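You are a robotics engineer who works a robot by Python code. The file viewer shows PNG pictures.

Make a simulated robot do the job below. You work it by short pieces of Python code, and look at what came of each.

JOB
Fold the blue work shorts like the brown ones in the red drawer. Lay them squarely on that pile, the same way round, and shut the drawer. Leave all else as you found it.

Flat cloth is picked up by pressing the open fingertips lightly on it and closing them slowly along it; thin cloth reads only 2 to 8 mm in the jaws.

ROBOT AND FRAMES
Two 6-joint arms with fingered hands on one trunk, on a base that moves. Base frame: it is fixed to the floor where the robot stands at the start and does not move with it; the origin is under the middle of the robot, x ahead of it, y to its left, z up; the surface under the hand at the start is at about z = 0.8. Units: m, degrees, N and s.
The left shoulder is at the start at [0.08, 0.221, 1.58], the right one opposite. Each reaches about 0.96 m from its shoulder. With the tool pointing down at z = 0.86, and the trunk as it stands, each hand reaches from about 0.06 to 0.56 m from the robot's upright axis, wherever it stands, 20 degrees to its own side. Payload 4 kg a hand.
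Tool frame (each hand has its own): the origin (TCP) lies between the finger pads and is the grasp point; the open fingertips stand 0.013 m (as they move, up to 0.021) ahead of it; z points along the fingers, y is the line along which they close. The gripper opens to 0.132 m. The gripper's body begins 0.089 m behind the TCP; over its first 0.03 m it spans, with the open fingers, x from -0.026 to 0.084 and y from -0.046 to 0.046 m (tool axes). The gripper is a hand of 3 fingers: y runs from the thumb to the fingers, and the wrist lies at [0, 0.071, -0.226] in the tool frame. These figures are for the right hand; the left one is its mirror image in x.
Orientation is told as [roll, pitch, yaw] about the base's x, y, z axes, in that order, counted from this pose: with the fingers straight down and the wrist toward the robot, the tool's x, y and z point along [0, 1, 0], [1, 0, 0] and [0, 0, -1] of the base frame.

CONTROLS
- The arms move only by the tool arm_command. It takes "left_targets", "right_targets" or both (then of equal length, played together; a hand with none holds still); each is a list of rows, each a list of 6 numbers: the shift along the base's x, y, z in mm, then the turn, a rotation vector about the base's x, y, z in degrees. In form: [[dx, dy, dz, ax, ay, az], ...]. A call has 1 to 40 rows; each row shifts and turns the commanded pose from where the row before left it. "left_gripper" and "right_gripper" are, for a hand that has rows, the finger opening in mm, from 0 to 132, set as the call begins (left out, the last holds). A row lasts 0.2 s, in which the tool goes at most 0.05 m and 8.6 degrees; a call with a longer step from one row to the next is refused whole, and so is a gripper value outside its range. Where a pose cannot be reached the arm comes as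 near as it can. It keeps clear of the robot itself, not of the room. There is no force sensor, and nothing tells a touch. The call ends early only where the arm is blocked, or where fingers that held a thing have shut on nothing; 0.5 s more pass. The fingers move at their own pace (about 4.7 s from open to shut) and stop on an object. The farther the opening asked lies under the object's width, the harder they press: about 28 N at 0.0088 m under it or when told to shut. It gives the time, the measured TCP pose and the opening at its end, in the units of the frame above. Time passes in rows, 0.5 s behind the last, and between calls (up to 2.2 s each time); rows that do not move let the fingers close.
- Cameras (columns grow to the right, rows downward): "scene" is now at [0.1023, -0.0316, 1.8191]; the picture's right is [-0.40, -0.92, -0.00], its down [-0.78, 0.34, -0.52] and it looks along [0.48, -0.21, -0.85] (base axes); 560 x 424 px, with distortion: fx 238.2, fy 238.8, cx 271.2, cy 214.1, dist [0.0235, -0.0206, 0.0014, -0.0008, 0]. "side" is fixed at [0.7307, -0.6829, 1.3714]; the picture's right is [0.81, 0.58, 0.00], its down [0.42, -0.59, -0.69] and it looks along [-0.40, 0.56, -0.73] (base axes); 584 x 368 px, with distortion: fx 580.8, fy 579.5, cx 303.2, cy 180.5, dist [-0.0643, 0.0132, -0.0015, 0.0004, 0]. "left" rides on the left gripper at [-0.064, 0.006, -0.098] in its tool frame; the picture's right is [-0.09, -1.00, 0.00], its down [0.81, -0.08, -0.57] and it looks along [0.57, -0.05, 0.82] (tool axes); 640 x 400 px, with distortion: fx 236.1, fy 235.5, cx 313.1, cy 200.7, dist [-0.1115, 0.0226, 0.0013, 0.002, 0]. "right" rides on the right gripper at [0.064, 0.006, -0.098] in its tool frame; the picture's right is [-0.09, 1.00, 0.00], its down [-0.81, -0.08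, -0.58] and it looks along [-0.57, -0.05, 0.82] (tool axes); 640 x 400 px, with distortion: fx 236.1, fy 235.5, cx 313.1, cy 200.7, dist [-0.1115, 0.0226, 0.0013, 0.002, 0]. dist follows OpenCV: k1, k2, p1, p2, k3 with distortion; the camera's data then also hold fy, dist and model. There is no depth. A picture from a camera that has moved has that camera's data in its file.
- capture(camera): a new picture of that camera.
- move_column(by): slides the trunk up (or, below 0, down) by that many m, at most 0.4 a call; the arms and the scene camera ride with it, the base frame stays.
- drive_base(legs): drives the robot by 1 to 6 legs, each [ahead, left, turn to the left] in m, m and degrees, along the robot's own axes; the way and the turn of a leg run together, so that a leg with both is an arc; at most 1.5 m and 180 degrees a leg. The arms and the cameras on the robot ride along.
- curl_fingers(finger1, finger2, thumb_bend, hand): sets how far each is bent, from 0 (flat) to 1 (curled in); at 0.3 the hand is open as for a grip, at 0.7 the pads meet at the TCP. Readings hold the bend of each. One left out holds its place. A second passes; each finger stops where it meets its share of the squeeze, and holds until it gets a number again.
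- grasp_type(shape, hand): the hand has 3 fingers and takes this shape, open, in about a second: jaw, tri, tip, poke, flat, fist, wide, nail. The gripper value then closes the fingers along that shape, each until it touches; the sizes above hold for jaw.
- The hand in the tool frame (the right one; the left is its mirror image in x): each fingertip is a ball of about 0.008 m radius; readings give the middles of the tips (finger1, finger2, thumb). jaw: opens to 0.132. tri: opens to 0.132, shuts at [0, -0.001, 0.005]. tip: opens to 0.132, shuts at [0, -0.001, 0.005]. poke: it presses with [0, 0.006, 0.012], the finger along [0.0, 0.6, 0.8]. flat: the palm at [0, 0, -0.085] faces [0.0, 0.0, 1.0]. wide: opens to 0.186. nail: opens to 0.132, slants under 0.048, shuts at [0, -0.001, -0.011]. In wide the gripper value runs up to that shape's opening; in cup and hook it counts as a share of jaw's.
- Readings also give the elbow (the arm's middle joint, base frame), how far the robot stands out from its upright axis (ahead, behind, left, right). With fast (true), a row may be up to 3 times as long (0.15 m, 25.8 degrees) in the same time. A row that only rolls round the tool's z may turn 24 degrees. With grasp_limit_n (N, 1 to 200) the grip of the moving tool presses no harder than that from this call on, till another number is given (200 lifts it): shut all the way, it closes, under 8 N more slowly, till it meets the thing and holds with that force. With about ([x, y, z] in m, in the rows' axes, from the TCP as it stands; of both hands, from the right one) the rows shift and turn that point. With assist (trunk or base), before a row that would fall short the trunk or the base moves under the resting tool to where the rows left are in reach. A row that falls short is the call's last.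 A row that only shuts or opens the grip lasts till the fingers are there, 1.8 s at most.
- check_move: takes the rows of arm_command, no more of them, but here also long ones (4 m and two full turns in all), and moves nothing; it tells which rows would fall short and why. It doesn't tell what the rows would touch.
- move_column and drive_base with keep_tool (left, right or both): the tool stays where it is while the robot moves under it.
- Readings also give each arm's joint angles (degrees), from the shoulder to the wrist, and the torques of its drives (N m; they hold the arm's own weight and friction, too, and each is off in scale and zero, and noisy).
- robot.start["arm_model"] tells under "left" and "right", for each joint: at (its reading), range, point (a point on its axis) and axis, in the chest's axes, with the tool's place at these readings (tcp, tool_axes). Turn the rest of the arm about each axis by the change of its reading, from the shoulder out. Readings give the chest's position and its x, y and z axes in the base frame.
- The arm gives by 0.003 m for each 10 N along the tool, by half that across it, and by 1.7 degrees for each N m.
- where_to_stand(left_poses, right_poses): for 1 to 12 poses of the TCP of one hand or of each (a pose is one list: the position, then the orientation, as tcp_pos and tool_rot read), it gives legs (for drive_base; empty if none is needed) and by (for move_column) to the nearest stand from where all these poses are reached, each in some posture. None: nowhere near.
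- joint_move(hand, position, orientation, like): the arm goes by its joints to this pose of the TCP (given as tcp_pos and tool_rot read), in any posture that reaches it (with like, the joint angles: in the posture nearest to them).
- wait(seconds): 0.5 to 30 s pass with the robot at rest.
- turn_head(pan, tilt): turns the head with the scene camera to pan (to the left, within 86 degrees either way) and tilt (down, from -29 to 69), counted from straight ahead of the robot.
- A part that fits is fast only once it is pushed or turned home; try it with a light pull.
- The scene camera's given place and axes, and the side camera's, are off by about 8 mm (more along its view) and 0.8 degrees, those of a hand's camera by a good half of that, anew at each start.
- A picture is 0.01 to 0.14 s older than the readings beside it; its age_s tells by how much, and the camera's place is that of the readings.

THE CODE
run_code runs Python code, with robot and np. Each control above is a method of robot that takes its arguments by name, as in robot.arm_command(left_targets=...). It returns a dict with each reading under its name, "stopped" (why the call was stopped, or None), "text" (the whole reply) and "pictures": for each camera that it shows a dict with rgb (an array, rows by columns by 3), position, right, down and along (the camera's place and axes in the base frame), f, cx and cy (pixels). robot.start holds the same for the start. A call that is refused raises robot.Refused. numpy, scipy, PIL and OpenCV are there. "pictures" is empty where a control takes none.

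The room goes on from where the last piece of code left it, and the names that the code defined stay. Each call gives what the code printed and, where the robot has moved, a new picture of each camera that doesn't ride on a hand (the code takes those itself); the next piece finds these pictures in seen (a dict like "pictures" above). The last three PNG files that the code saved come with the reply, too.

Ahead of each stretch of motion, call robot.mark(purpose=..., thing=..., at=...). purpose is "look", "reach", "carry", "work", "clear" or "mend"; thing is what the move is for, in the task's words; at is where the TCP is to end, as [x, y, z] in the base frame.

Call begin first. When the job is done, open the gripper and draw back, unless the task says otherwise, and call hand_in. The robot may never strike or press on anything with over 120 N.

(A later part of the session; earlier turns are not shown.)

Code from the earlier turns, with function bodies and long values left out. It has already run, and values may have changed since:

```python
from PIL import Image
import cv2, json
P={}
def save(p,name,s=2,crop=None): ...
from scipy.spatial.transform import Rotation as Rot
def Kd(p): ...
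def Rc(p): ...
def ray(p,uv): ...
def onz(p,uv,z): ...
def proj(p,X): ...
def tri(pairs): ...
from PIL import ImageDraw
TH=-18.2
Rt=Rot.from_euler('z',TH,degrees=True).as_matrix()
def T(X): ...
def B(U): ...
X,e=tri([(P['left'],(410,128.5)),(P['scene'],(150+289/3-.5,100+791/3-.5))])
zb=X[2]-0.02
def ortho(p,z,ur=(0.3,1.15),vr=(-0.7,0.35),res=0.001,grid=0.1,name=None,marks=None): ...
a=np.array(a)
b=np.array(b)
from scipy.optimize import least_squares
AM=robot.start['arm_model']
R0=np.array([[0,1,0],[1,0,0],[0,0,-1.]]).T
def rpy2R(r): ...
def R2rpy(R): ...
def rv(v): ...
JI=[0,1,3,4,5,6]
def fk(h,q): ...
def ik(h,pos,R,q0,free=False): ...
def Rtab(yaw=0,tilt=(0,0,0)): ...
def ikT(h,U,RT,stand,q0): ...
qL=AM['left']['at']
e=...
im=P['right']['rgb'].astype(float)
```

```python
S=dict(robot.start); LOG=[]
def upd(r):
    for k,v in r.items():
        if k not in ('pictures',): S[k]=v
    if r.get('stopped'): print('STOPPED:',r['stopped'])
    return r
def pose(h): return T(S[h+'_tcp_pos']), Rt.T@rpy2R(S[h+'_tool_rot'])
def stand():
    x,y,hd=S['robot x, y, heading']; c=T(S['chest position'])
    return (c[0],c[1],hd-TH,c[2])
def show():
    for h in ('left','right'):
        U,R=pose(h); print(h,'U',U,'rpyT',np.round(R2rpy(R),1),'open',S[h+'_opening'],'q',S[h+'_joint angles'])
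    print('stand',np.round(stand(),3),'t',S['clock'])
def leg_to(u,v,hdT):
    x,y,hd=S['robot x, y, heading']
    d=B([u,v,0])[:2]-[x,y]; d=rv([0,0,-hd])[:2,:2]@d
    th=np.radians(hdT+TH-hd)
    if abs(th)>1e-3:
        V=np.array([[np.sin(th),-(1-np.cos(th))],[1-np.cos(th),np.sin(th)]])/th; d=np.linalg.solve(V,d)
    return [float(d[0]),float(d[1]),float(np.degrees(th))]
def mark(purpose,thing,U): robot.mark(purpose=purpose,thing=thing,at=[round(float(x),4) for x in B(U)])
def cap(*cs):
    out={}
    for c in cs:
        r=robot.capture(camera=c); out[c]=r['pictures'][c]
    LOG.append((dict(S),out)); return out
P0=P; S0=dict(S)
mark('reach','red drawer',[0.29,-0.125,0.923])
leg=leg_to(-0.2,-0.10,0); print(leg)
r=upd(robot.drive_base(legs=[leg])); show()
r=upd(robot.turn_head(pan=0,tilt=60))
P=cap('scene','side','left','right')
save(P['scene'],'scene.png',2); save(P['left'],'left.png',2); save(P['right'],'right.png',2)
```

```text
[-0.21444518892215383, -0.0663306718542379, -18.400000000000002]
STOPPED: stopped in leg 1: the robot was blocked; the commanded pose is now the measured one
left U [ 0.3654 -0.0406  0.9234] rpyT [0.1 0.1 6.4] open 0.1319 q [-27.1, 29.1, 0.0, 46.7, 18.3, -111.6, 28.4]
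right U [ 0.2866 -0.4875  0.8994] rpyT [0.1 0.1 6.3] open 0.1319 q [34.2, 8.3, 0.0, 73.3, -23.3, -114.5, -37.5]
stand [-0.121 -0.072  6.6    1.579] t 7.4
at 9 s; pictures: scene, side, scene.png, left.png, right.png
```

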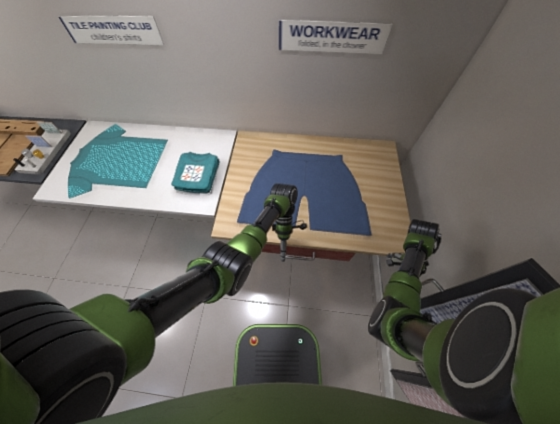

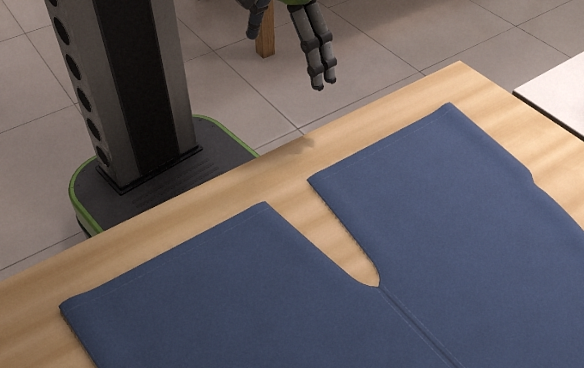

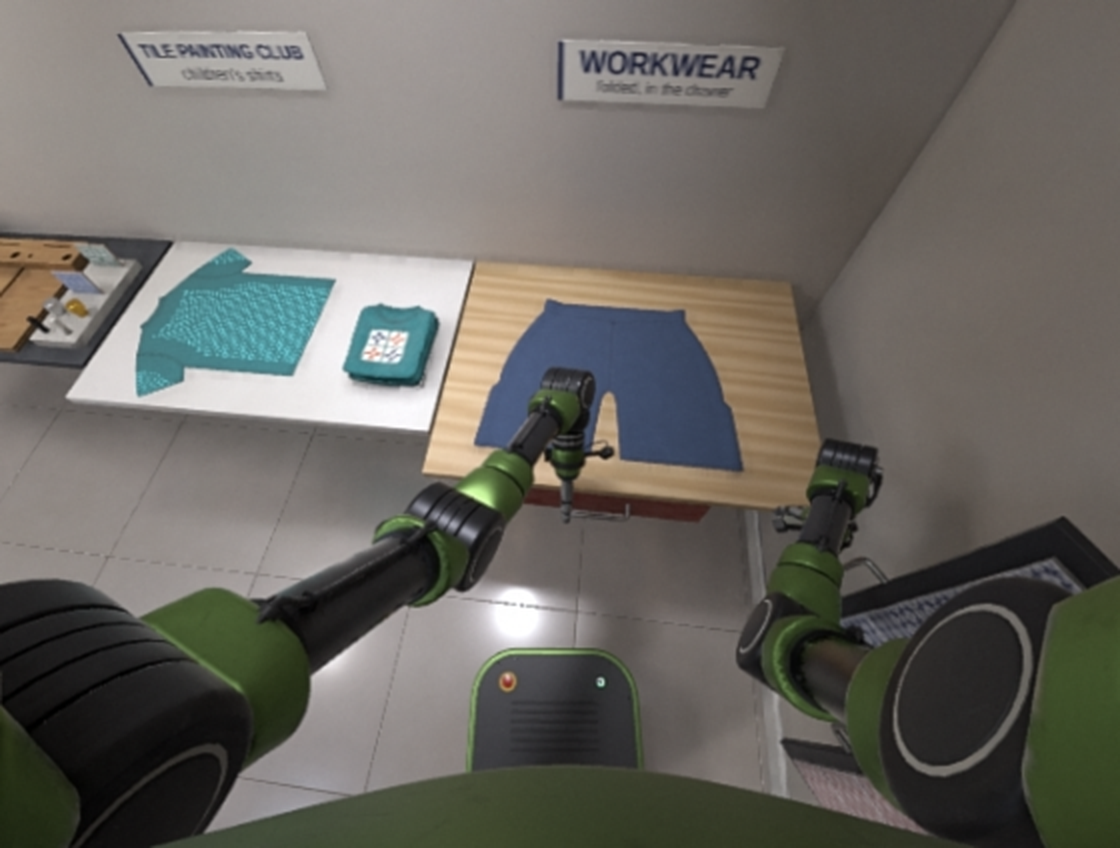

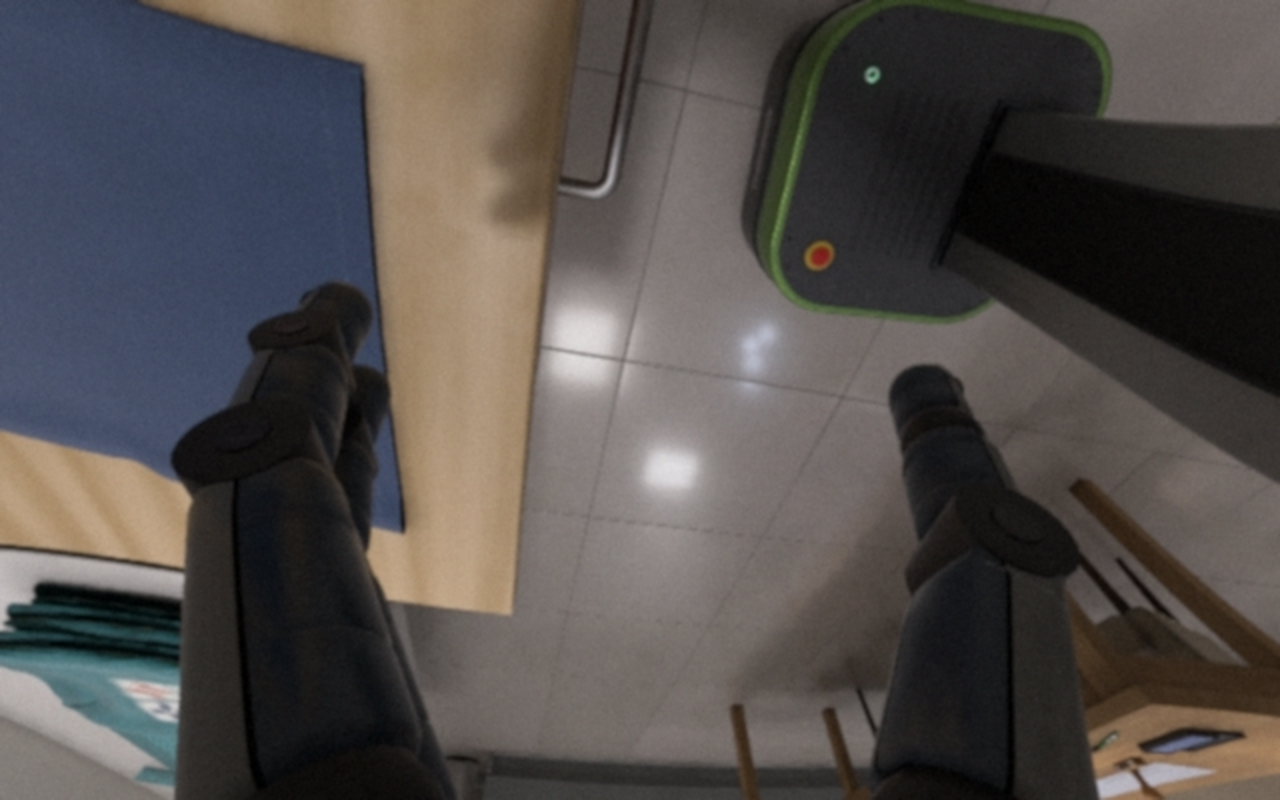

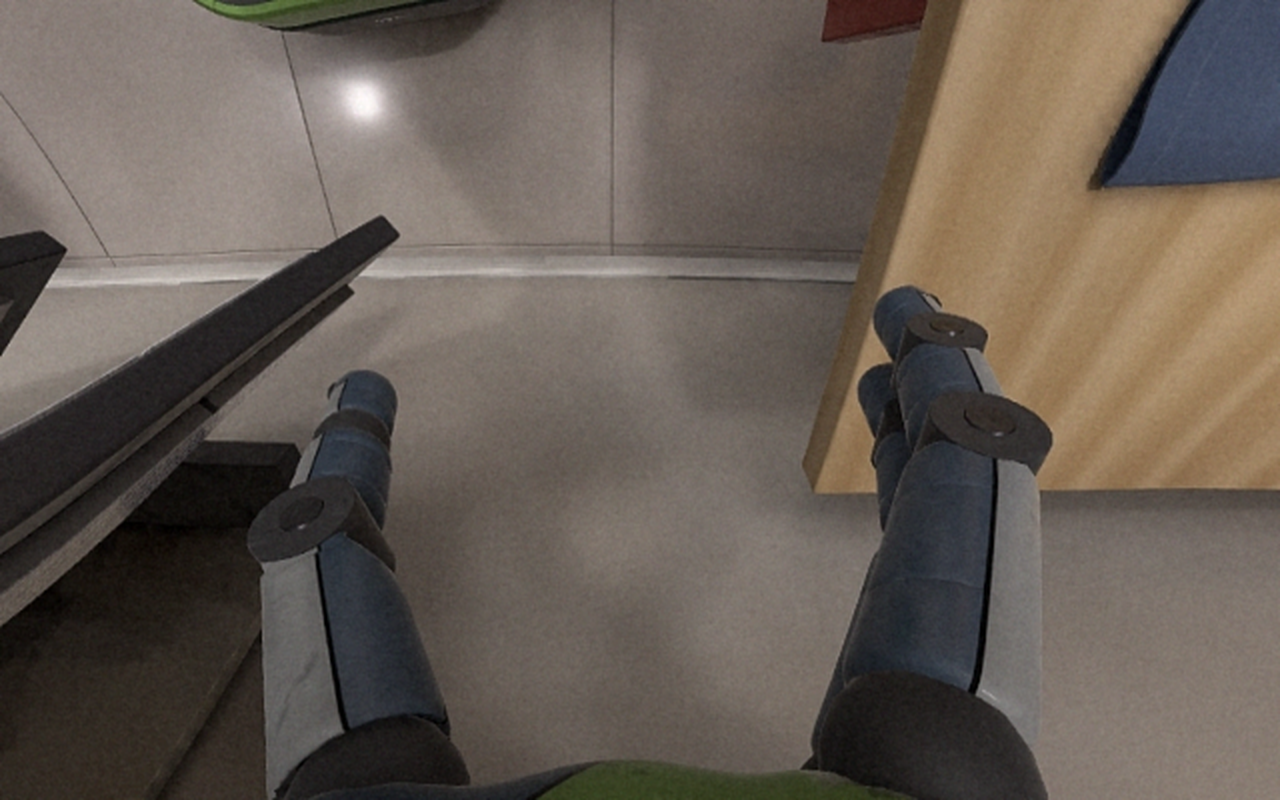

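```python
print(S['text'])
P1=P
for a,b in [((214/4,100+352/4),(383/2,215/2)),((243/4,100+379/4),(399/2,235/2)),((150/4,100+463/4),(354/2,291/2)),((160/4,100+570/4),(294/2,444/2))]:
    X,e=tri([(P0['right'],a),(P1['right'],b)]); print(T(X),e, proj(P1['scene'],X))
save(np.clip(P1['scene']['rgb']*1.5,0,255),'scene.png',6,(360,220,560,424))
save(np.clip(P1['right']['rgb']*2.0,0,255),'right.png',4,(0,80,220,400))
print('elbow',T(S['right_elbow']))
```

```text
clock: 8.7
left_tcp_pos: [0.3348, -0.1527, 0.9231]
left_tool_rot: [0.1, 0.1, -11.8]
left_opening: 0.1319
left_shape: jaw
left_bend: [0.3, 0.3, 0.3]
left_fingertips: [[-0.0119, 0.0744, 0.0054], [0.0112, 0.074, 0.0043], [0.0, -0.0747, 0.0043]]
left_joint angles: [-27.1, 29.2, 0.0, 46.6, 18.3, -111.6, 28.3]
left_joint torques: [-1.13, 20.29, 2.39, 9.26, 0.04, -0.85, -0.12]
left_elbow: [0.151, 0.036, 1.271]
right_tcp_pos: [0.1204, -0.5527, 0.8993]
right_tool_rot: [0.1, 0.1, -11.9]
right_opening: 0.1319
right_shape: jaw
right_bend: [0.3, 0.3, 0.3]
right_fingertips: [[0.0113, 0.0737, 0.0049], [-0.0116, 0.0737, 0.0047], [-0.0004, -0.0747, 0.0033]]
right_joint angles: [34.2, 8.3, 0.0, 73.3, -23.3, -114.5, -37.5]
right_joint torques: [0.36, 9.51, -0.49, 4.24, -0.36, -0.36, -0.03]
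right_elbow: [-0.044, -0.326, 1.214]
trunk travel left (down, up): [-0.832, 0.008]
robot x, y, heading: [-0.1393, -0.0247, -11.6]
stands out: [0.63, 0.29, 0.32, 0.52]
chest position: [-0.1372, -0.0306, 1.5795]
chest axes: [[0.9788, -0.2046, -0.0024], [0.2046, 0.9788, 0.0012], [0.0021, -0.0017, 1.0]]
head pan, tilt: [0.1, 60.0]
[ 0.167  -0.4766  0.7642] [0.0006648937350450151, 0.000664893735044887] [[377.5575 313.3766]]
[ 0.1727 -0.4868  0.7637] [0.0005575515466058088, 0.0005575515466056779] [[379.9004 312.2111]]
[ 0.1563 -0.5061  0.79  ] [0.0006888137922604079, 0.000688813792260169] [[387.9519 316.2694]]
[ 0.0147 -0.6681  0.7174] [0.0008627542585433067, 0.0008627542585431384] [[427.0669 362.8552]]
elbow [ 0.06   -0.3234  1.214 ]
at 9 s; pictures: scene.png, right.png
```

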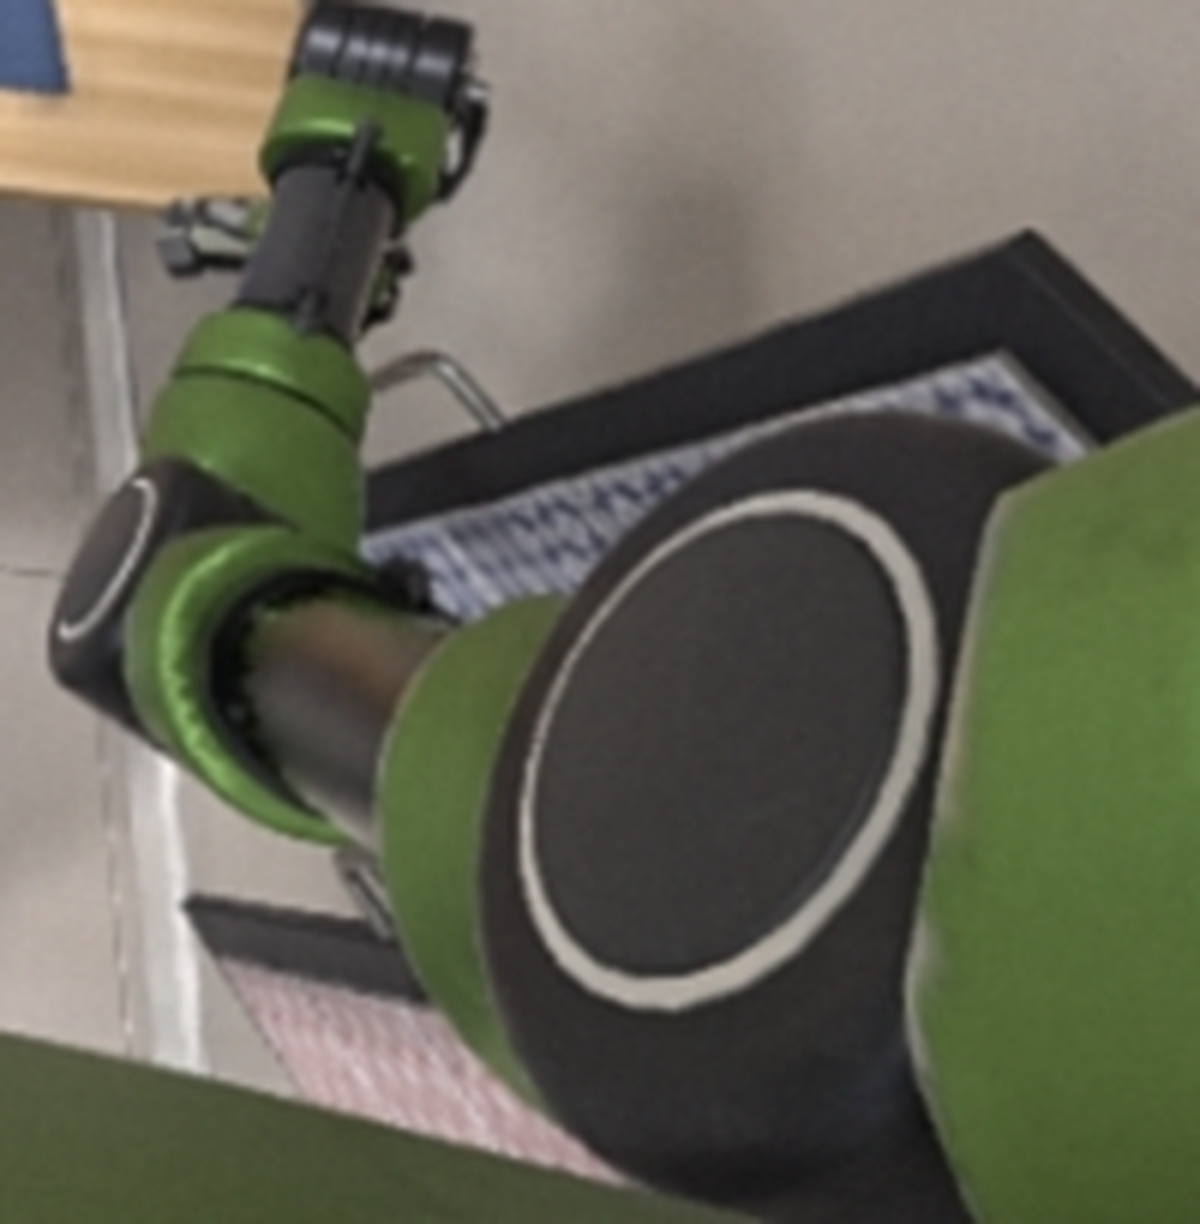

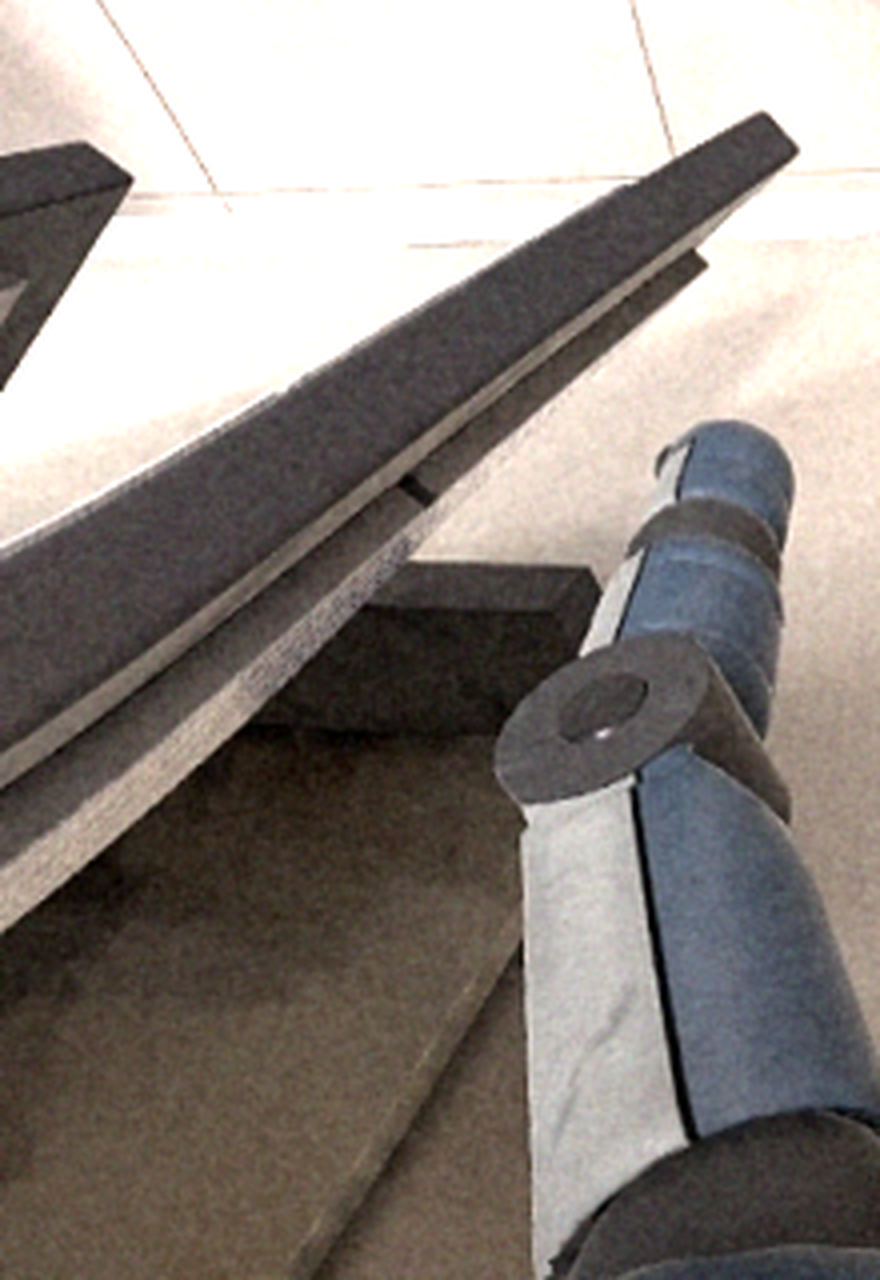

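```python
s6=lambda x,y:(360+x/6-.5,220+y/6-.5)
o=T(P1['scene']['position'])
def along(p,uv,axis,val):
    o=T(p['position']); v=T(ray(p,uv)[0]); return o+v*(val-o[axis])/v[axis]
print('cam',o)
for nm,uv in [('top corner',s6(1030,232)),('edge mid',s6(500,420)),('edge low',s6(370,475)),('handle bend',s6(430,355)),('handle foot',s6(497,428)),('handle low',s6(375,385)),('top edge',s6(1195,385)),('leaf2 corner',s6(187,903)),('leaf2 handle',s6(345,860))]:
    print(nm,[along(P1['scene'],uv,1,v) for v in (-0.44,-0.477,-0.52)])
print('leaf2 right cam',[along(P1['right'],(22,116),2,z) for z in (0.764,)], along(P1['scene'],s6(187,903),2,0.764))
# arm points now
def armpts(h,q=None,st=None):
    q=S[h+'_joint angles'] if q is None else q; st=stand() if st is None else st
    p,R,pts=fk(h,q); Rs=rv([0,0,st[2]])
    return np.r_[pts,[p]]@Rs.T+[st[0],st[1],st[3]]
print(armpts('right'))
# drawer handle from left camera + scene
save(P1['scene'],'scene.png',8,(250,215,370,275))
save(P1['left'],'left.png',5,(240,0,360,120))
```

```text
cam [-0.0189 -0.0606  1.817 ]
top corner [array([ 0.1475, -0.44  ,  1.4702]), array([ 0.1637, -0.477 ,  1.4364]), array([ 0.1826, -0.52  ,  1.397 ])]
edge mid [array([ 0.1506, -0.44  ,  1.25  ]), array([ 0.1672, -0.477 ,  1.1947]), array([ 0.1864, -0.52  ,  1.1304])]
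edge low [array([ 0.1477, -0.44  ,  1.1563]), array([ 0.164 , -0.477 ,  1.0918]), array([ 0.1829, -0.52  ,  1.0169])]
handle bend [array([ 0.1847, -0.44  ,  1.2161]), array([ 0.2046, -0.477 ,  1.1575]), array([ 0.2277, -0.52  ,  1.0894])]
handle foot [array([ 0.1482, -0.44  ,  1.2472]), array([ 0.1646, -0.477 ,  1.1916]), array([ 0.1835, -0.52  ,  1.127 ])]
handle low [array([ 0.1828, -0.44  ,  1.1733]), array([ 0.2025, -0.477 ,  1.1105]), array([ 0.2254, -0.52  ,  1.0375])]
top edge [array([ 0.1022, -0.44  ,  1.4938]), array([ 0.114 , -0.477 ,  1.4622]), array([ 0.1278, -0.52  ,  1.4256])]
leaf2 corner [array([-0.0238, -0.44  ,  0.9155]), array([-0.0242, -0.477 ,  0.8276]), array([-0.0248, -0.52  ,  0.7254])]
leaf2 handle [array([ 0.0007, -0.44  ,  1.0829]), array([ 0.0026, -0.477 ,  1.0113]), array([ 0.0049, -0.52  ,  0.9281])]
leaf2 right cam [array([-0.0324, -0.4784,  0.764 ])] [-0.0246 -0.5038  0.764 ]
[[-0.0201 -0.2805  1.6837]
 [-0.0198 -0.2807  1.5801]
 [-0.0052 -0.2882  1.4688]
 [ 0.0623 -0.3235  1.2147]
 [ 0.1535 -0.3711  1.1615]
 [ 0.3575 -0.4777  1.128 ]
 [ 0.3129 -0.4829  1.0744]
 [ 0.2877 -0.4858  0.9023]]
at 9 s; pictures: scene.png, left.png
```

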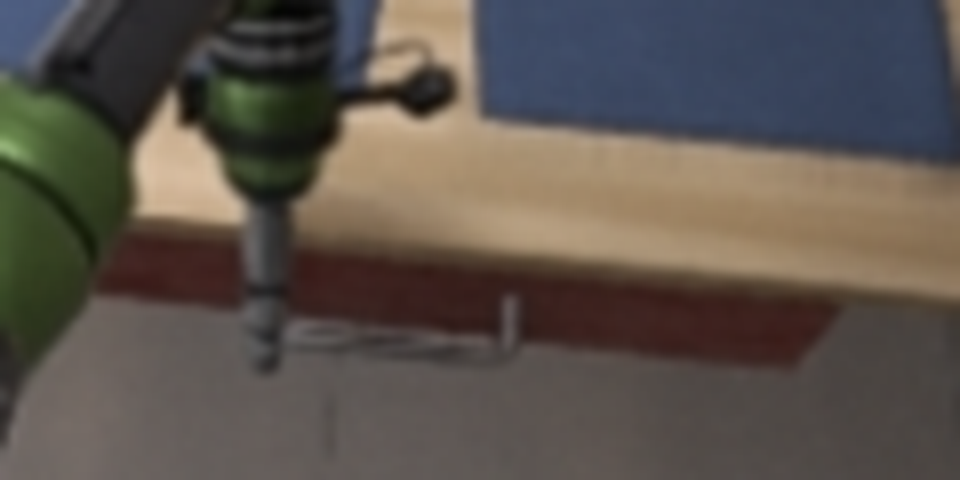

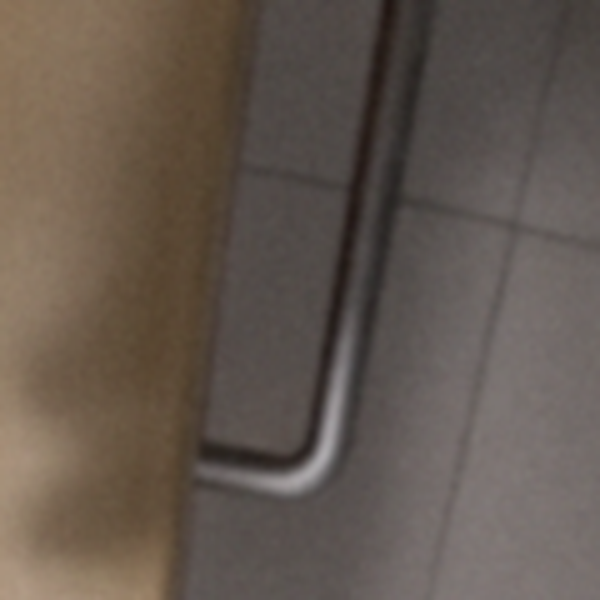

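```python
def h2(x,y): return (x/2-.25,y/2-.25)
sc=lambda x,y:(195+x/6-0.42,135+y/6-0.42)
s8=lambda x,y:(250+x/8-.44,215+y/8-.44)
OBS={ # name: [(cam, picture, uv)]
'tabFL':[('side',P0['side'],h2(921,121)),('left',P0['left'],h2(628,504)),('left',P1['left'],h2(512,614)),('scene',P1['scene'],h2(423,471))],
'hemLL':[('side',P0['side'],h2(898,205)),('left',P0['left'],h2(568,344)),('left',P1['left'],h2(404,533)),('scene',P0['scene'],sc(193,773)),('scene',P1['scene'],h2(475,444))],
'hemLR':[('side',P0['side'],h2(614,359)),('left',P1['left'],h2(363,64)),('scene',P0['scene'],sc(570,740))],
'hemRL':[('side',P0['side'],h2(529,402)),('scene',P0['scene'],sc(663,729)),('scene',P1['scene'],s8(482,115))],
'hemRR':[('side',P0['side'],h2(118,612)),('right',P0['right'],h2(578,466)),('right',P1['right'],h2(1103,186)),('scene',P1['scene'],h2(742,470))],
'crotch':[('side',P0['side'],h2(757,573)),('scene',P0['scene'],sc(585,514)),('scene',P1['scene'],h2(609,391))],
'tabFR':[('right',P0['right'],h2(443,610)),('right',P1['right'],h2(817,493))],
'tabBR':[('right',P0['right'],h2(1128,669)),('scene',P0['scene'],sc(1032,92)),('scene',P1['scene'],h2(791,282))],
'tabBL':[('scene',P0['scene'],sc(85,158)),('scene',P1['scene'],h2(476,262))],
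'whiteFR':[('side',P0['side'],h2(1027,182)),('left',P0['left'],h2(467,470)),('scene',P1['scene'],h2(429,429))],
'handleL':[('left',P1['left'],(304.6,94.2)),('scene',P0['scene'],sc(510,928))],
'handleR':[('scene',P1['scene'],s8(510,360)),('scene',P0['scene'],sc(714,910))],
'drawerBR':[('right',P1['right'],h2(822,42)),('scene',P1['scene'],s8(795,370))],
'estop0':[('left',P0['left'],h2(820,257)),('scene',P0['scene'],(150+289/3-.33,100+791/3-.33))],
'estop1':[('left',P1['left'],h2(820,257)),('scene',P1['scene'],h2(508,681))],
'led1':[('left',P1['left'],h2(872,75)),('scene',P1['scene'],h2(601,682))],
'wL':[('scene',P0['scene'],sc(331,252)),('scene',P1['scene'],h2(547,299))],
'wR':[('scene',P0['scene'],sc(753,222)),('scene',P1['scene'],h2(684,311))],
}
def tip(Sx,h,i): return np.array(Sx[h+'_tcp_pos'])+rpy2R(Sx[h+'_tool_rot'])@np.array(Sx[h+'_fingertips'][i])
S1=dict(S)
KN=[('left',P0['left'],h2(337,314),tip(S0,'left',0)),('left',P0['left'],h2(924,396),tip(S0,'left',2)),
    ('right',P0['right'],h2(906,318),tip(S0,'right',0)),('right',P0['right'],h2(364,401),tip(S0,'right',2)),
    ('side',P0['side'],h2(358,505),tip(S0,'right',1)),('side',P0['side'],h2(391,477),tip(S0,'right',0)),
    ('side',P0['side'],h2(950,152),tip(S0,'left',0)),('side',P0['side'],h2(767,70),tip(S0,'left',2)),('side',P0['side'],h2(185,365),tip(S0,'right',2)),
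    ('side',P1['side'],(317.5,84),tip(S1,'left',0)),('side',P1['side'],(252,34),tip(S1,'left',2)),
    ('scene',P0['scene'],sc(291,832),tip(S0,'left',2)),('scene',P1['scene'],s8(265,362),tip(S1,'left',2))]
for c,p,uv,X in KN: print(c,np.round(proj(p,X)[0]-uv,1))
CAMS=['scene','side','left','right']
def corr(p,d):
    R=Rc(p); q=dict(p); q['position']=np.asarray(p['position'])+d[:3]@R
    R2=Rot.from_rotvec(d[3:]).as_matrix()@R; q['right'],q['down'],q['along']=R2; return q
def bundle(OBS,KN,flat=('tabFL','tabFR','tabBR','tabBL')):
    names=list(OBS)
    X0=np.array([tri([(p,uv) for c,p,uv in OBS[n]])[0] for n in names])
    def f(x):
        D={c:x[6*i:6*i+6] for i,c in enumerate(CAMS)}; X=x[25:].reshape(-1,3); r=[]
        for n,Xn in zip(names,X):
            for c,p,uv in OBS[n]: r+=list((proj(corr(p,D[c]),Xn)[0]-uv)/(0.6 if c=='scene' else 1.0))
            if n in flat: r.append((Xn[2]-x[24])/0.0005)
        for c,p,uv,Xk in KN: r+=list((proj(corr(p,D[c]),Xk)[0]-uv)/(1.0 if c=='scene' else 2.0))
        for c in CAMS:
            k=1 if c in('scene','side') else 0.55
            r+=list(D[c][:3]/(0.007*k))+list(D[c][3:]/np.radians(0.7*k))
        return np.array(r)
    s=least_squares(f,np.r_[np.zeros(24),0.8,X0.ravel()],loss='soft_l1',x_scale=0.01)
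    D={c:s.x[6*i:6*i+6] for i,c in enumerate(CAMS)}
    return D,dict(zip(names,T(s.x[25:].reshape(-1,3)))),s
D,PT,s=bundle(OBS,KN)
print('ztab',s.x[24],'rms',np.sqrt(np.mean(s.fun**2)))
for c in CAMS: print(c,D[c][:3]*1000,np.degrees(D[c][3:]))
for n in PT: print(n,PT[n],[np.round(proj(corr(p,D[c]),B(PT[n]))[0]-uv,1).tolist() for c,p,uv in OBS[n]])
```

```text
left [ 0.1 -2.4]
left [-11.4   0.7]
right [ 6.  -0.4]
right [-3.8  1.8]
side [6.6 5.9]
side [5.5 5.4]
side [11.5 -1.6]
side [ 8.4 -2.1]
side [3.8 5.3]
side [7.1 0.6]
side [ 5.4 -0.6]
scene [-5.9  0.5]
scene [-5.3  0.1]
ztab 0.7997441352466579 rms 0.5393893566243514
scene [-1.1238 -1.5215 -1.6616] [ 0.4722  1.1457 -0.1878]
side [  6.1733   1.1052 -18.1817] [ 0.1813 -0.3212  0.6816]
left [-2.4674 -1.2585  4.0177] [ 0.3001  0.3031 -0.3938]
right [ 0.0592  0.8743 -4.5464] [-0.1454 -0.06   -0.037 ]
tabFL [0.4066 0.2958 0.7997] [[-0.8, 0.2], [0.0, 0.9], [-0.7, 0.2], [0.1, -0.1]]
hemLL [0.4849 0.1879 0.8092] [[1.0, -0.2], [0.5, -0.6], [0.3, 0.1], [0.1, -0.4], [-0.4, -0.0]]
hemLR [ 0.4856 -0.0917  0.804 ] [[-0.1, 0.0], [-0.0, 0.1], [0.0, -0.1]]
hemRL [ 0.4865 -0.1615  0.8062] [[0.2, -0.0], [0.0, 0.1], [0.2, 0.0]]
hemRR [ 0.4853 -0.4422  0.8065] [[-0.1, 0.7], [-0.3, 0.3], [0.2, -0.7], [0.8, 0.6]]
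crotch [ 0.6748 -0.1262  0.8053] [[0.0, -0.0], [-0.2, 0.1], [0.3, -0.1]]
tabFR [ 0.4063 -0.6285  0.7998] [[1.0, 0.0], [-0.7, -0.2]]
tabBR [ 1.1142 -0.6258  0.7997] [[-0.5, 0.6], [-0.1, -0.4], [-0.9, 0.1]]
tabBL [1.1127 0.3034 0.7997] [[-0.1, 0.5], [0.2, -0.5]]
whiteFR [0.5158 0.3088 0.7978] [[-0.2, -0.1], [-0.5, 0.1], [0.0, 0.6]]
handleL [ 0.3807 -0.038   0.6872] [[-0.1, 0.1], [0.1, 0.1]]
handleR [ 0.3794 -0.1956  0.6939] [[0.1, -0.0], [-0.1, 0.0]]
drawerBR [ 0.4178 -0.3859  0.6202] [[0.2, 0.0], [-0.0, 0.3]]
estop0 [0.1031 0.175  0.2409] [[0.0, -0.1], [-0.0, -0.0]]
estop1 [0.0131 0.0794 0.246 ] [[0.1, -0.2], [-0.2, -0.1]]
led1 [ 0.0427 -0.1906  0.241 ] [[-0.0, 0.0], [0.0, -0.0]]
wL [0.9665 0.0686 0.8114] [[0.1, -0.0], [-0.1, 0.0]]
wR [ 0.9728 -0.3221  0.7992] [[-0.2, 0.2], [0.2, -0.1]]
at 9 s; pictures: none, as the robot has not moved
```

```python
from scipy.interpolate import PchipInterpolator, CubicSpline
from scipy.spatial.transform import RotationSpline, Slerp
def C(p,c): return corr(p,D[c])
def cap(*cs):
    out={}
    for c in cs:
        r=robot.capture(camera=c); out[c]=C(r['pictures'][c],c); out[c]['raw']=r['pictures'][c]
    LOG.append((dict(S),out)); return out
def dense(start,way,N=400):
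    """smooth curve through waypoints [(U,R)], param 0..1"""
    pts=[start]+list(way)
    Us=np.array([p[0] for p in pts],float); Rs=Rot.from_matrix(np.array([p[1] for p in pts]))
    seg=np.maximum(np.linalg.norm(np.diff(Us,axis=0),axis=1)/0.05,np.degrees((Rs[1:]*Rs[:-1].inv()).magnitude())/8.6)+1e-3
    t=np.r_[0,np.cumsum(seg)]; L=t[-1]; t=t/L
    fU=PchipInterpolator(t,Us) if len(pts)>2 else (lambda s:Us[0]+np.outer(s,Us[1]-Us[0]))
    fR=Slerp(t,Rs)
    return fU,fR,L
def ease(n,ramp=0.25):
    tt=(np.arange(n)+.5)/n; w=np.clip(np.minimum(tt,1-tt)/ramp,0.15,1) if ramp>0 else np.ones(n)
    s=np.r_[0,np.cumsum(w)]; return np.clip(s/s[-1],0,1)
def rows_from(Us,Rs):
    out=[]
    for i in range(1,len(Us)):
        d=B(Us[i]-Us[i-1])*1000; a=B(np.degrees(Rot.from_matrix(Rs[i]@Rs[i-1].T).as_rotvec()))
        out.append([float(x) for x in np.r_[d,a]])
    return out
def plan(speed=0.8,n=None,ramp=0.25,starts=None,**ways):
    cur={h:dense((starts or {}).get(h,pose(h)),w) for h,w in ways.items() if w}
    n0=n or 2
    while True:
        s=ease(n0,ramp); PL={h:(np.array(c[0](s)),c[1](s).as_matrix()) for h,c in cur.items()}
        RW={h:rows_from(*PL[h]) for h in PL}
        m=max(max(np.linalg.norm(r[:3])/50,np.linalg.norm(r[3:])/8.6) for h in RW for r in RW[h])
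        if m<=(0.99 if n else speed): break
        n0+=1
    return PL,RW
def simik(PL,st=None,every=1,verbose=True):
    st=st or stand(); out={}
    for h,(Us,Rs) in PL.items():
        q=np.array(S[h+'_joint angles']); Q=[];E=[]
        for i in list(range(0,len(Us),every))+[len(Us)-1]:
            q,e,er=ikT(h,Us[i],Rs[i],st,q); Q.append(q);E.append((e,er))
        Q=np.array(Q);E=np.array(E); out[h]=Q
        if verbose: print(h,'n',len(Us)-1,'maxerr',np.round(E.max(0),3),'qmin',np.round(Q.min(0)[JI]),'qmax',np.round(Q.max(0)[JI]),'qend',np.round(Q[-1][JI]),'maxstep',np.round(np.abs(np.diff(Q,axis=0)).max(),1))
    return out
def chk(RW):
    r=robot.check_move(**{h+'_targets':RW[h] for h in RW}); print('CHECK:',r['text'][:600]); return r
CMD={}
def run(PL,RW,**kw):
    n=len(next(iter(RW.values())))
    for k in range(0,n,40):
        r=upd(robot.arm_command(**{h+'_targets':RW[h][k:k+40] for h in RW},**(kw if k==0 else {})))
        if r.get('stopped'): break
    for h in PL:
        CMD[h]=(PL[h][0][-1],PL[h][1][-1]); U,R=pose(h)
        print(h,'at',U,'err mm',np.round((U-CMD[h][0])*1000,1),'rot err',round(np.degrees(Rot.from_matrix(R@CMD[h][1].T).magnitude()),1),'open',S[h+'_opening'])
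    return r
RH=Rtab(0,(0,-70,0))
PL,RW=plan(left=[([0.30,-0.117,0.715+0.18],RH)],right=[([0.44,-0.38,0.93],Rtab(0,(0,-30,0)))])
Q=simik(PL); chk(RW)
st=stand(); st2=(st[0],st[1],st[2],st[3]-0.18)
q,e,er=ikT('right',[0.44,-0.38,0.93],Rtab(0,(0,-30,0)),st2,Q['right'][-1]); print(q,e,er); print(armpts('right',q,st2))
q=Q['left'][-1]
for u in (0.385,0.25,0.15,0.08,0.03):
    q,e,er=ikT('left',[u,-0.117,0.69],RH,st2,q); print(u,np.round(q),round(e,3),round(er,1))
```

```text
left n 14 maxerr [0. 0.] qmin [ -63.   -2.   45.  -31. -111.   28.] qmax [-27.  30.  80.  18. -54.  72.] qend [-63.  -2.  69. -31. -54.  72.] maxstep 7.5
right n 14 maxerr [0. 0.] qmin [  20.    6.   72.  -23. -114.  -37.] qmax [ 34.   9.  81.  -2. -98. -14.] qend [ 20.   6.  81.  -2. -98. -14.] maxstep 2.5
CHECK: every row is in reach
left fingertips at the last pose, as now bent (base frame): [[0.272, -0.224, 0.963], [0.279, -0.201, 0.963], [0.226, -0.197, 0.824]]
right fingertips at the last pose, as now bent (base frame): [[0.365, -0.507, 0.964], [0.358, -0.53, 0.964], [0.238, -0.478, 0.89]]
[  20.6047    3.2561    0.      110.9028   -2.2857 -115.      -15.1988] 0.016107881512351017 8.990097028640559
[[-0.0201 -0.2805  1.5037]
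 [-0.0198 -0.2807  1.4001]
 [-0.0134 -0.2823  1.2878]
 [ 0.0385 -0.2953  1.028 ]
 [ 0.1505 -0.3232  1.0385]
 [ 0.3561 -0.3744  1.1341]
 [ 0.3547 -0.3768  1.0643]
 [ 0.4424 -0.3811  0.9141]]
0.385 [-52.  11.   0.  49. -32. -43.  66.] 0.0 0.0
0.25 [-71.  -3.   0.  66. -34. -54.  83.] 0.0 0.0
0.15 [-90.  -7.   0.  70. -34. -64.  99.] 0.0 0.0
0.08 [-105.   -7.    0.   70.  -31.  -71.  111.] 0.0 0.0
0.03 [-107.   -7.    0.   73.  -25.  -74.  110.] 0.023 5.4
at 9 s; pictures: scene, side
```

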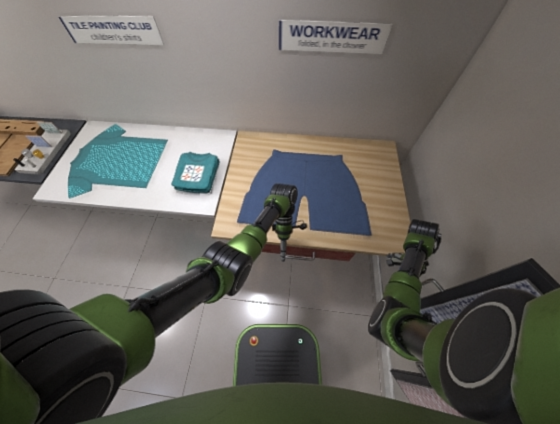

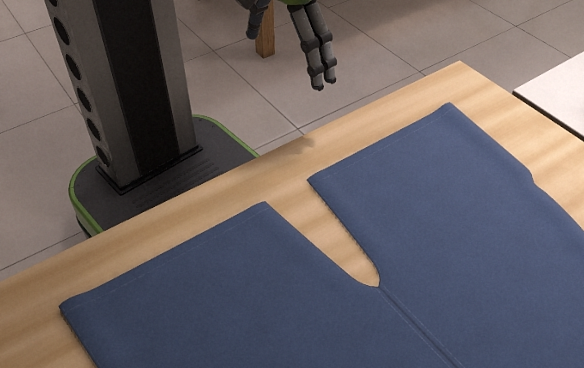

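```python
RH=Rtab(0,(0,-66,0)); RR=Rtab(0,(0,-50,0))
PL,RW=plan(left=[([0.305,-0.117,0.72+0.18],RH)],right=[([0.46,-0.37,0.92],RR)])
Q=simik(PL)
q,e,er=ikT('right',[0.46,-0.37,0.92],RR,st2,Q['right'][-1]); print(q,e,er)
assert e<0.002
mark('reach','red drawer',[0.305,-0.117,0.72])
r=run(PL,RW,left_gripper=46)
Pa=cap('left')
r=upd(robot.move_column(by=-0.18,keep_tool='right')); show()
P=cap('scene','left','right')
save(Pa['left'],'left0.png',2); save(P['left'],'left.png',2); save(P['right'],'right.png',2)
```

```text
left n 13 maxerr [0. 0.] qmin [ -61.   -2.   45.  -25. -111.   28.] qmax [-27.  30.  80.  18. -58.  65.] qend [-61.  -2.  72. -25. -58.  65.] maxstep 7.4
right n 13 maxerr [0. 0.] qmin [  21.   -1.   72.  -23. -114.  -37.] qmax [ 34.   9.  85.   3. -72. -15.] qend [ 21.  -1.  83.   3. -72. -15.] maxstep 5.8
[  20.821    -0.9388    0.      113.087     2.5159 -102.5777  -13.4603] 5.0207250918356517e-14 8.449117044369234e-13
left at [ 0.303  -0.1157  0.9003] err mm [-2.   1.3  0.3] rot err 0.2 open 0.0454
right at [ 0.4588 -0.3695  0.9211] err mm [-1.2  0.5  1.1] rot err 0.1 open 0.1319
left U [ 0.3033 -0.1156  0.7214] rpyT [  0.2 -66.1  -0. ] open 0.0454 q [-61.0, -2.2, 0.0, 73.5, -25.2, -58.1, 65.8]
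right U [ 0.4584 -0.369   0.9216] rpyT [ -0.1 -49.9  -0.1] open 0.1319 q [20.3, -1.1, 0.0, 113.9, 2.3, -103.1, -13.1]
stand [-0.123 -0.071  6.6    1.4  ] t 15.8
at 16 s; pictures: scene, side, left0.png, left.png, right.png
```

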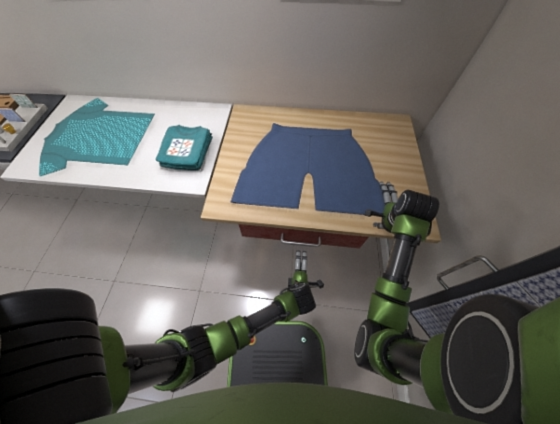

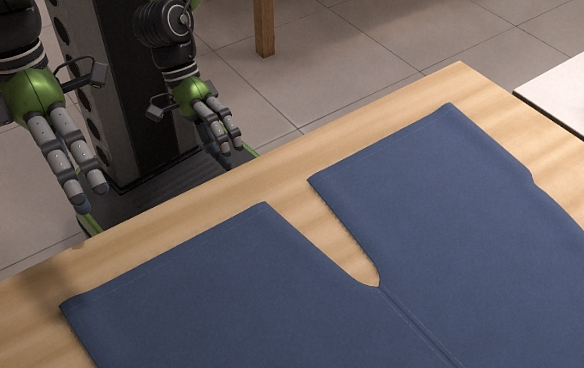

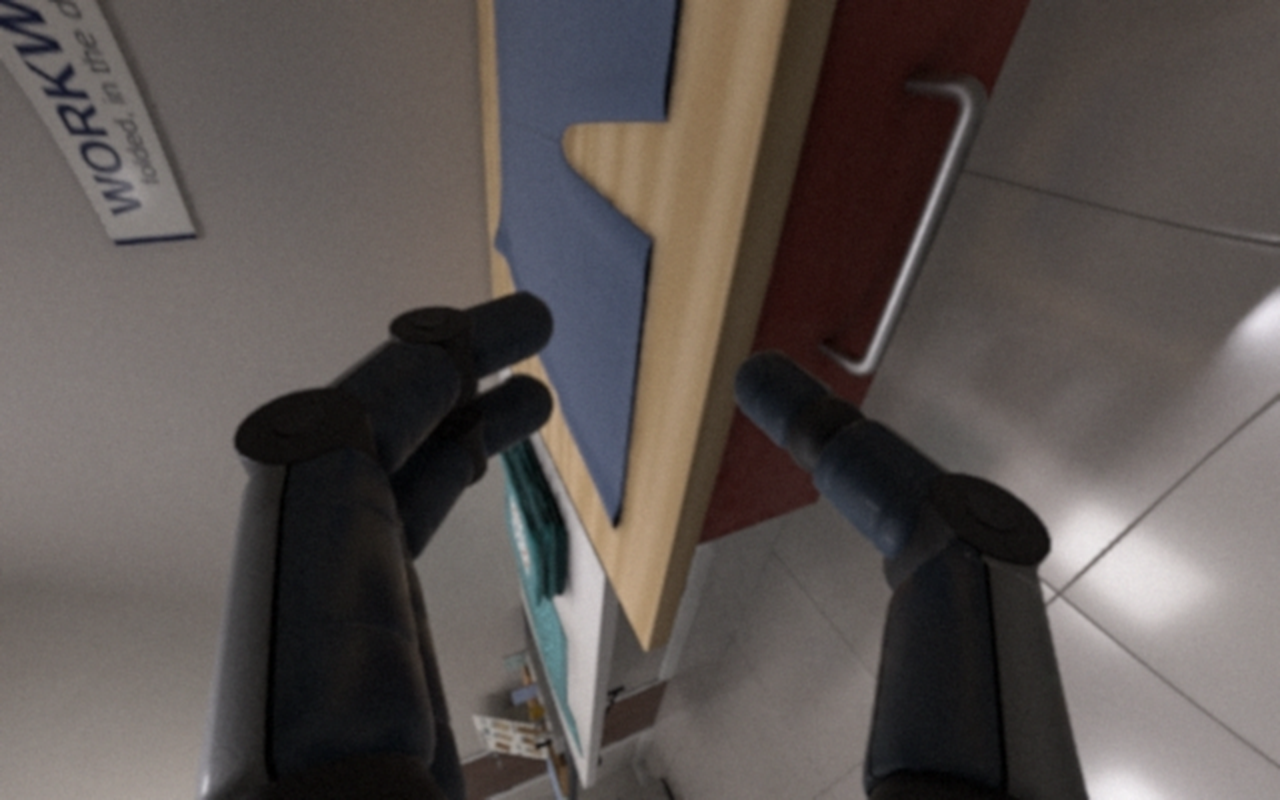

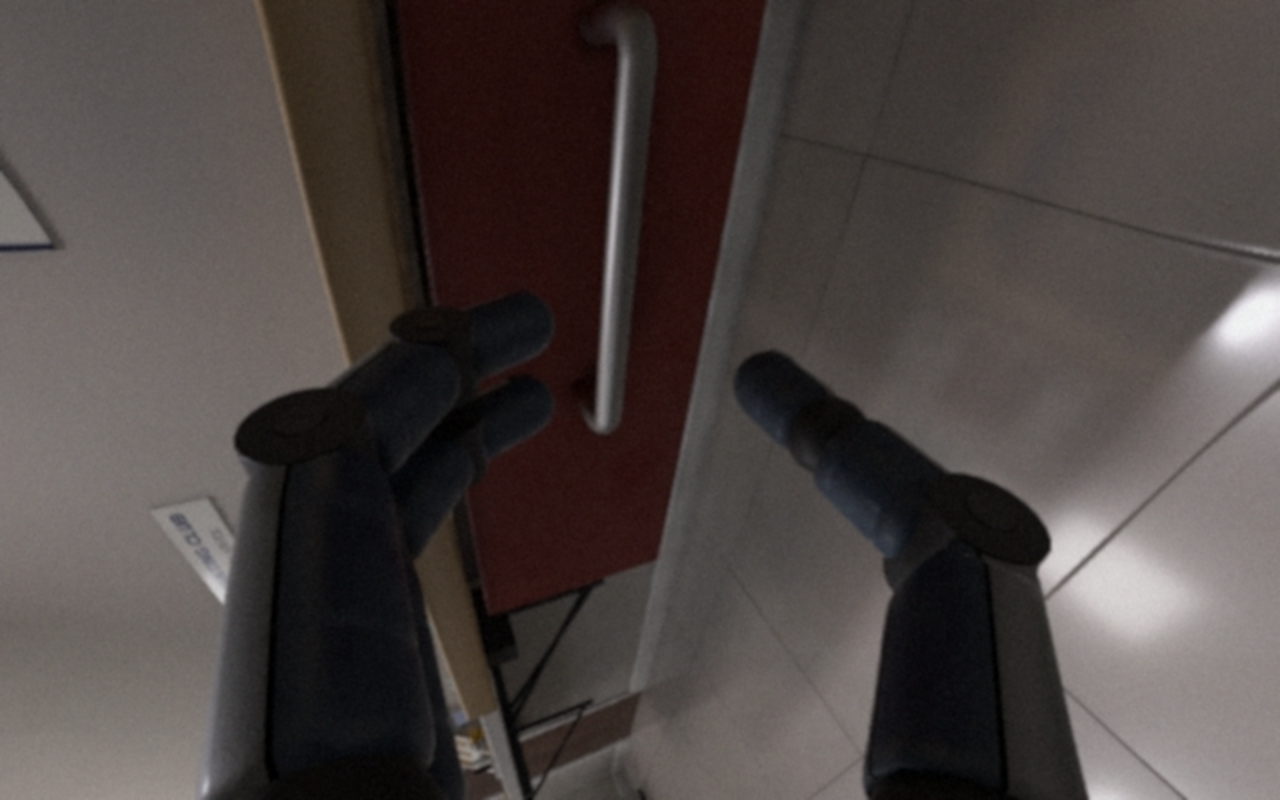

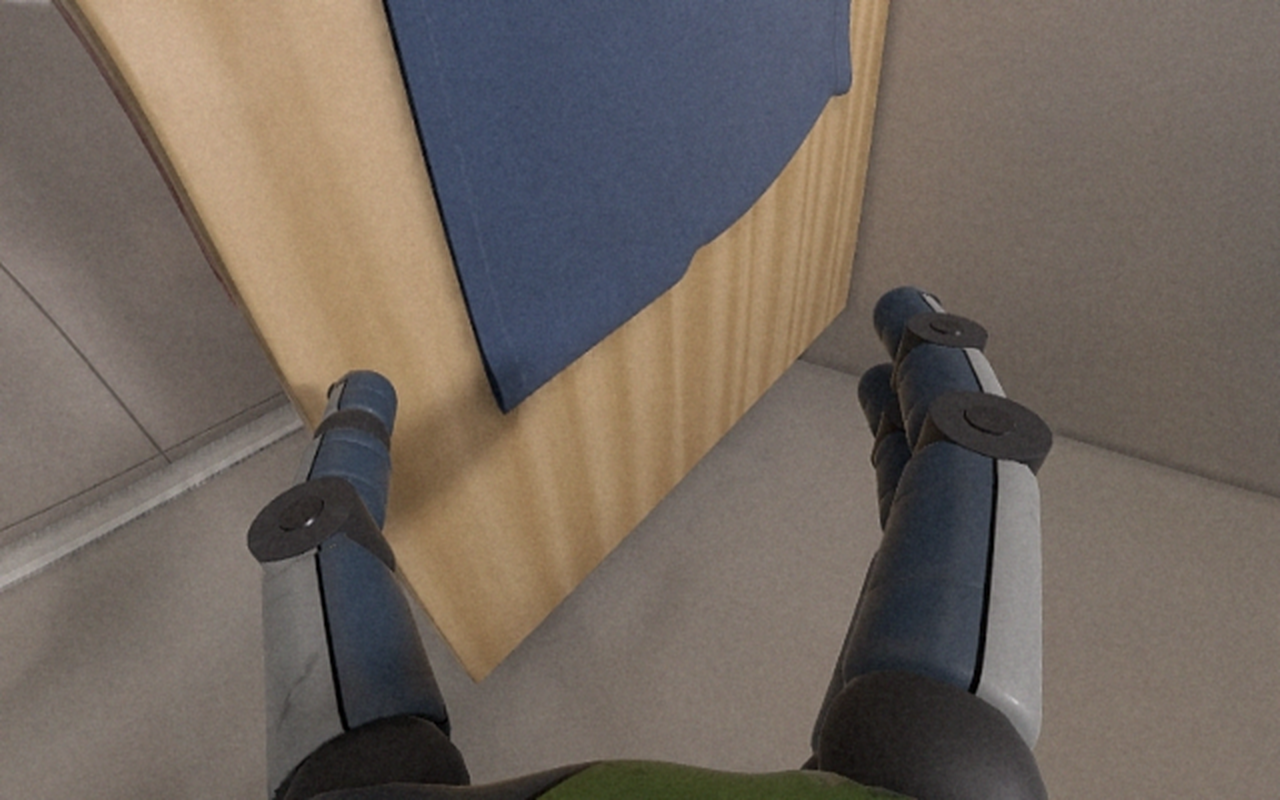

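```python
P2=P; Pa2=Pa
def bar(views):
    # line parallel to v through (u,z): fit to pixel points
    A=[];b=[]
    for p,uv in views:
        o=T(p['position']); d=T(ray(p,uv)[0]); n=np.array([-d[2],d[0]]); n/=np.linalg.norm(n); A.append(n); b.append(n@o[[0,2]])
    x=np.linalg.lstsq(np.array(A),np.array(b),rcond=None)[0]; return x,np.array(A)@x-b
print('bar',bar([(Pa['left'],h2(945,185)),(Pa['left'],h2(893,315)),(P['left'],h2(631,140)),(P['left'],h2(614,340)),(C(P1['left'],'left'),(240+380/5,180/5))]))
for a,b in [((912,87),(596,28)),((825,347),(582,390)),((818,501),(657,559))]:
    X,e=tri([(Pa['left'],h2(*a)),(P['left'],h2(*b))]); print(T(X),e)
print('front top-left',along(P['left'],h2(488,615),0,0.418),'table underside',along(P['left'],h2(372,150),0,0.406),along(P['left'],h2(293,150),0,0.406))
print(S['left_fingertips'])
ortho(P['scene'],0.807,name='o_scene.png')
```

```text
bar (array([0.3804, 0.6954]), array([-0.0008, -0.0006,  0.0005,  0.0003,  0.0008]))
[ 0.4209 -0.1945  0.6945] [0.0006635303926196126, 0.0006635303926196285]
[ 0.4212 -0.0325  0.6933] [0.00074867614069943, 0.0007486761406994269]
[0.4188 0.1486 0.6237] [0.0012471095280594652, 0.0012471095280594006]
front top-left [0.418  0.1534 0.7628] table underside [ 0.406  -0.154   0.7764] [ 0.406  -0.1549  0.8   ]
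[[-0.0119, 0.0301, 0.0054], [0.0125, 0.0301, 0.0051], [-0.0004, -0.0322, 0.0042]]
at 16 s; pictures: o_scene.png
```

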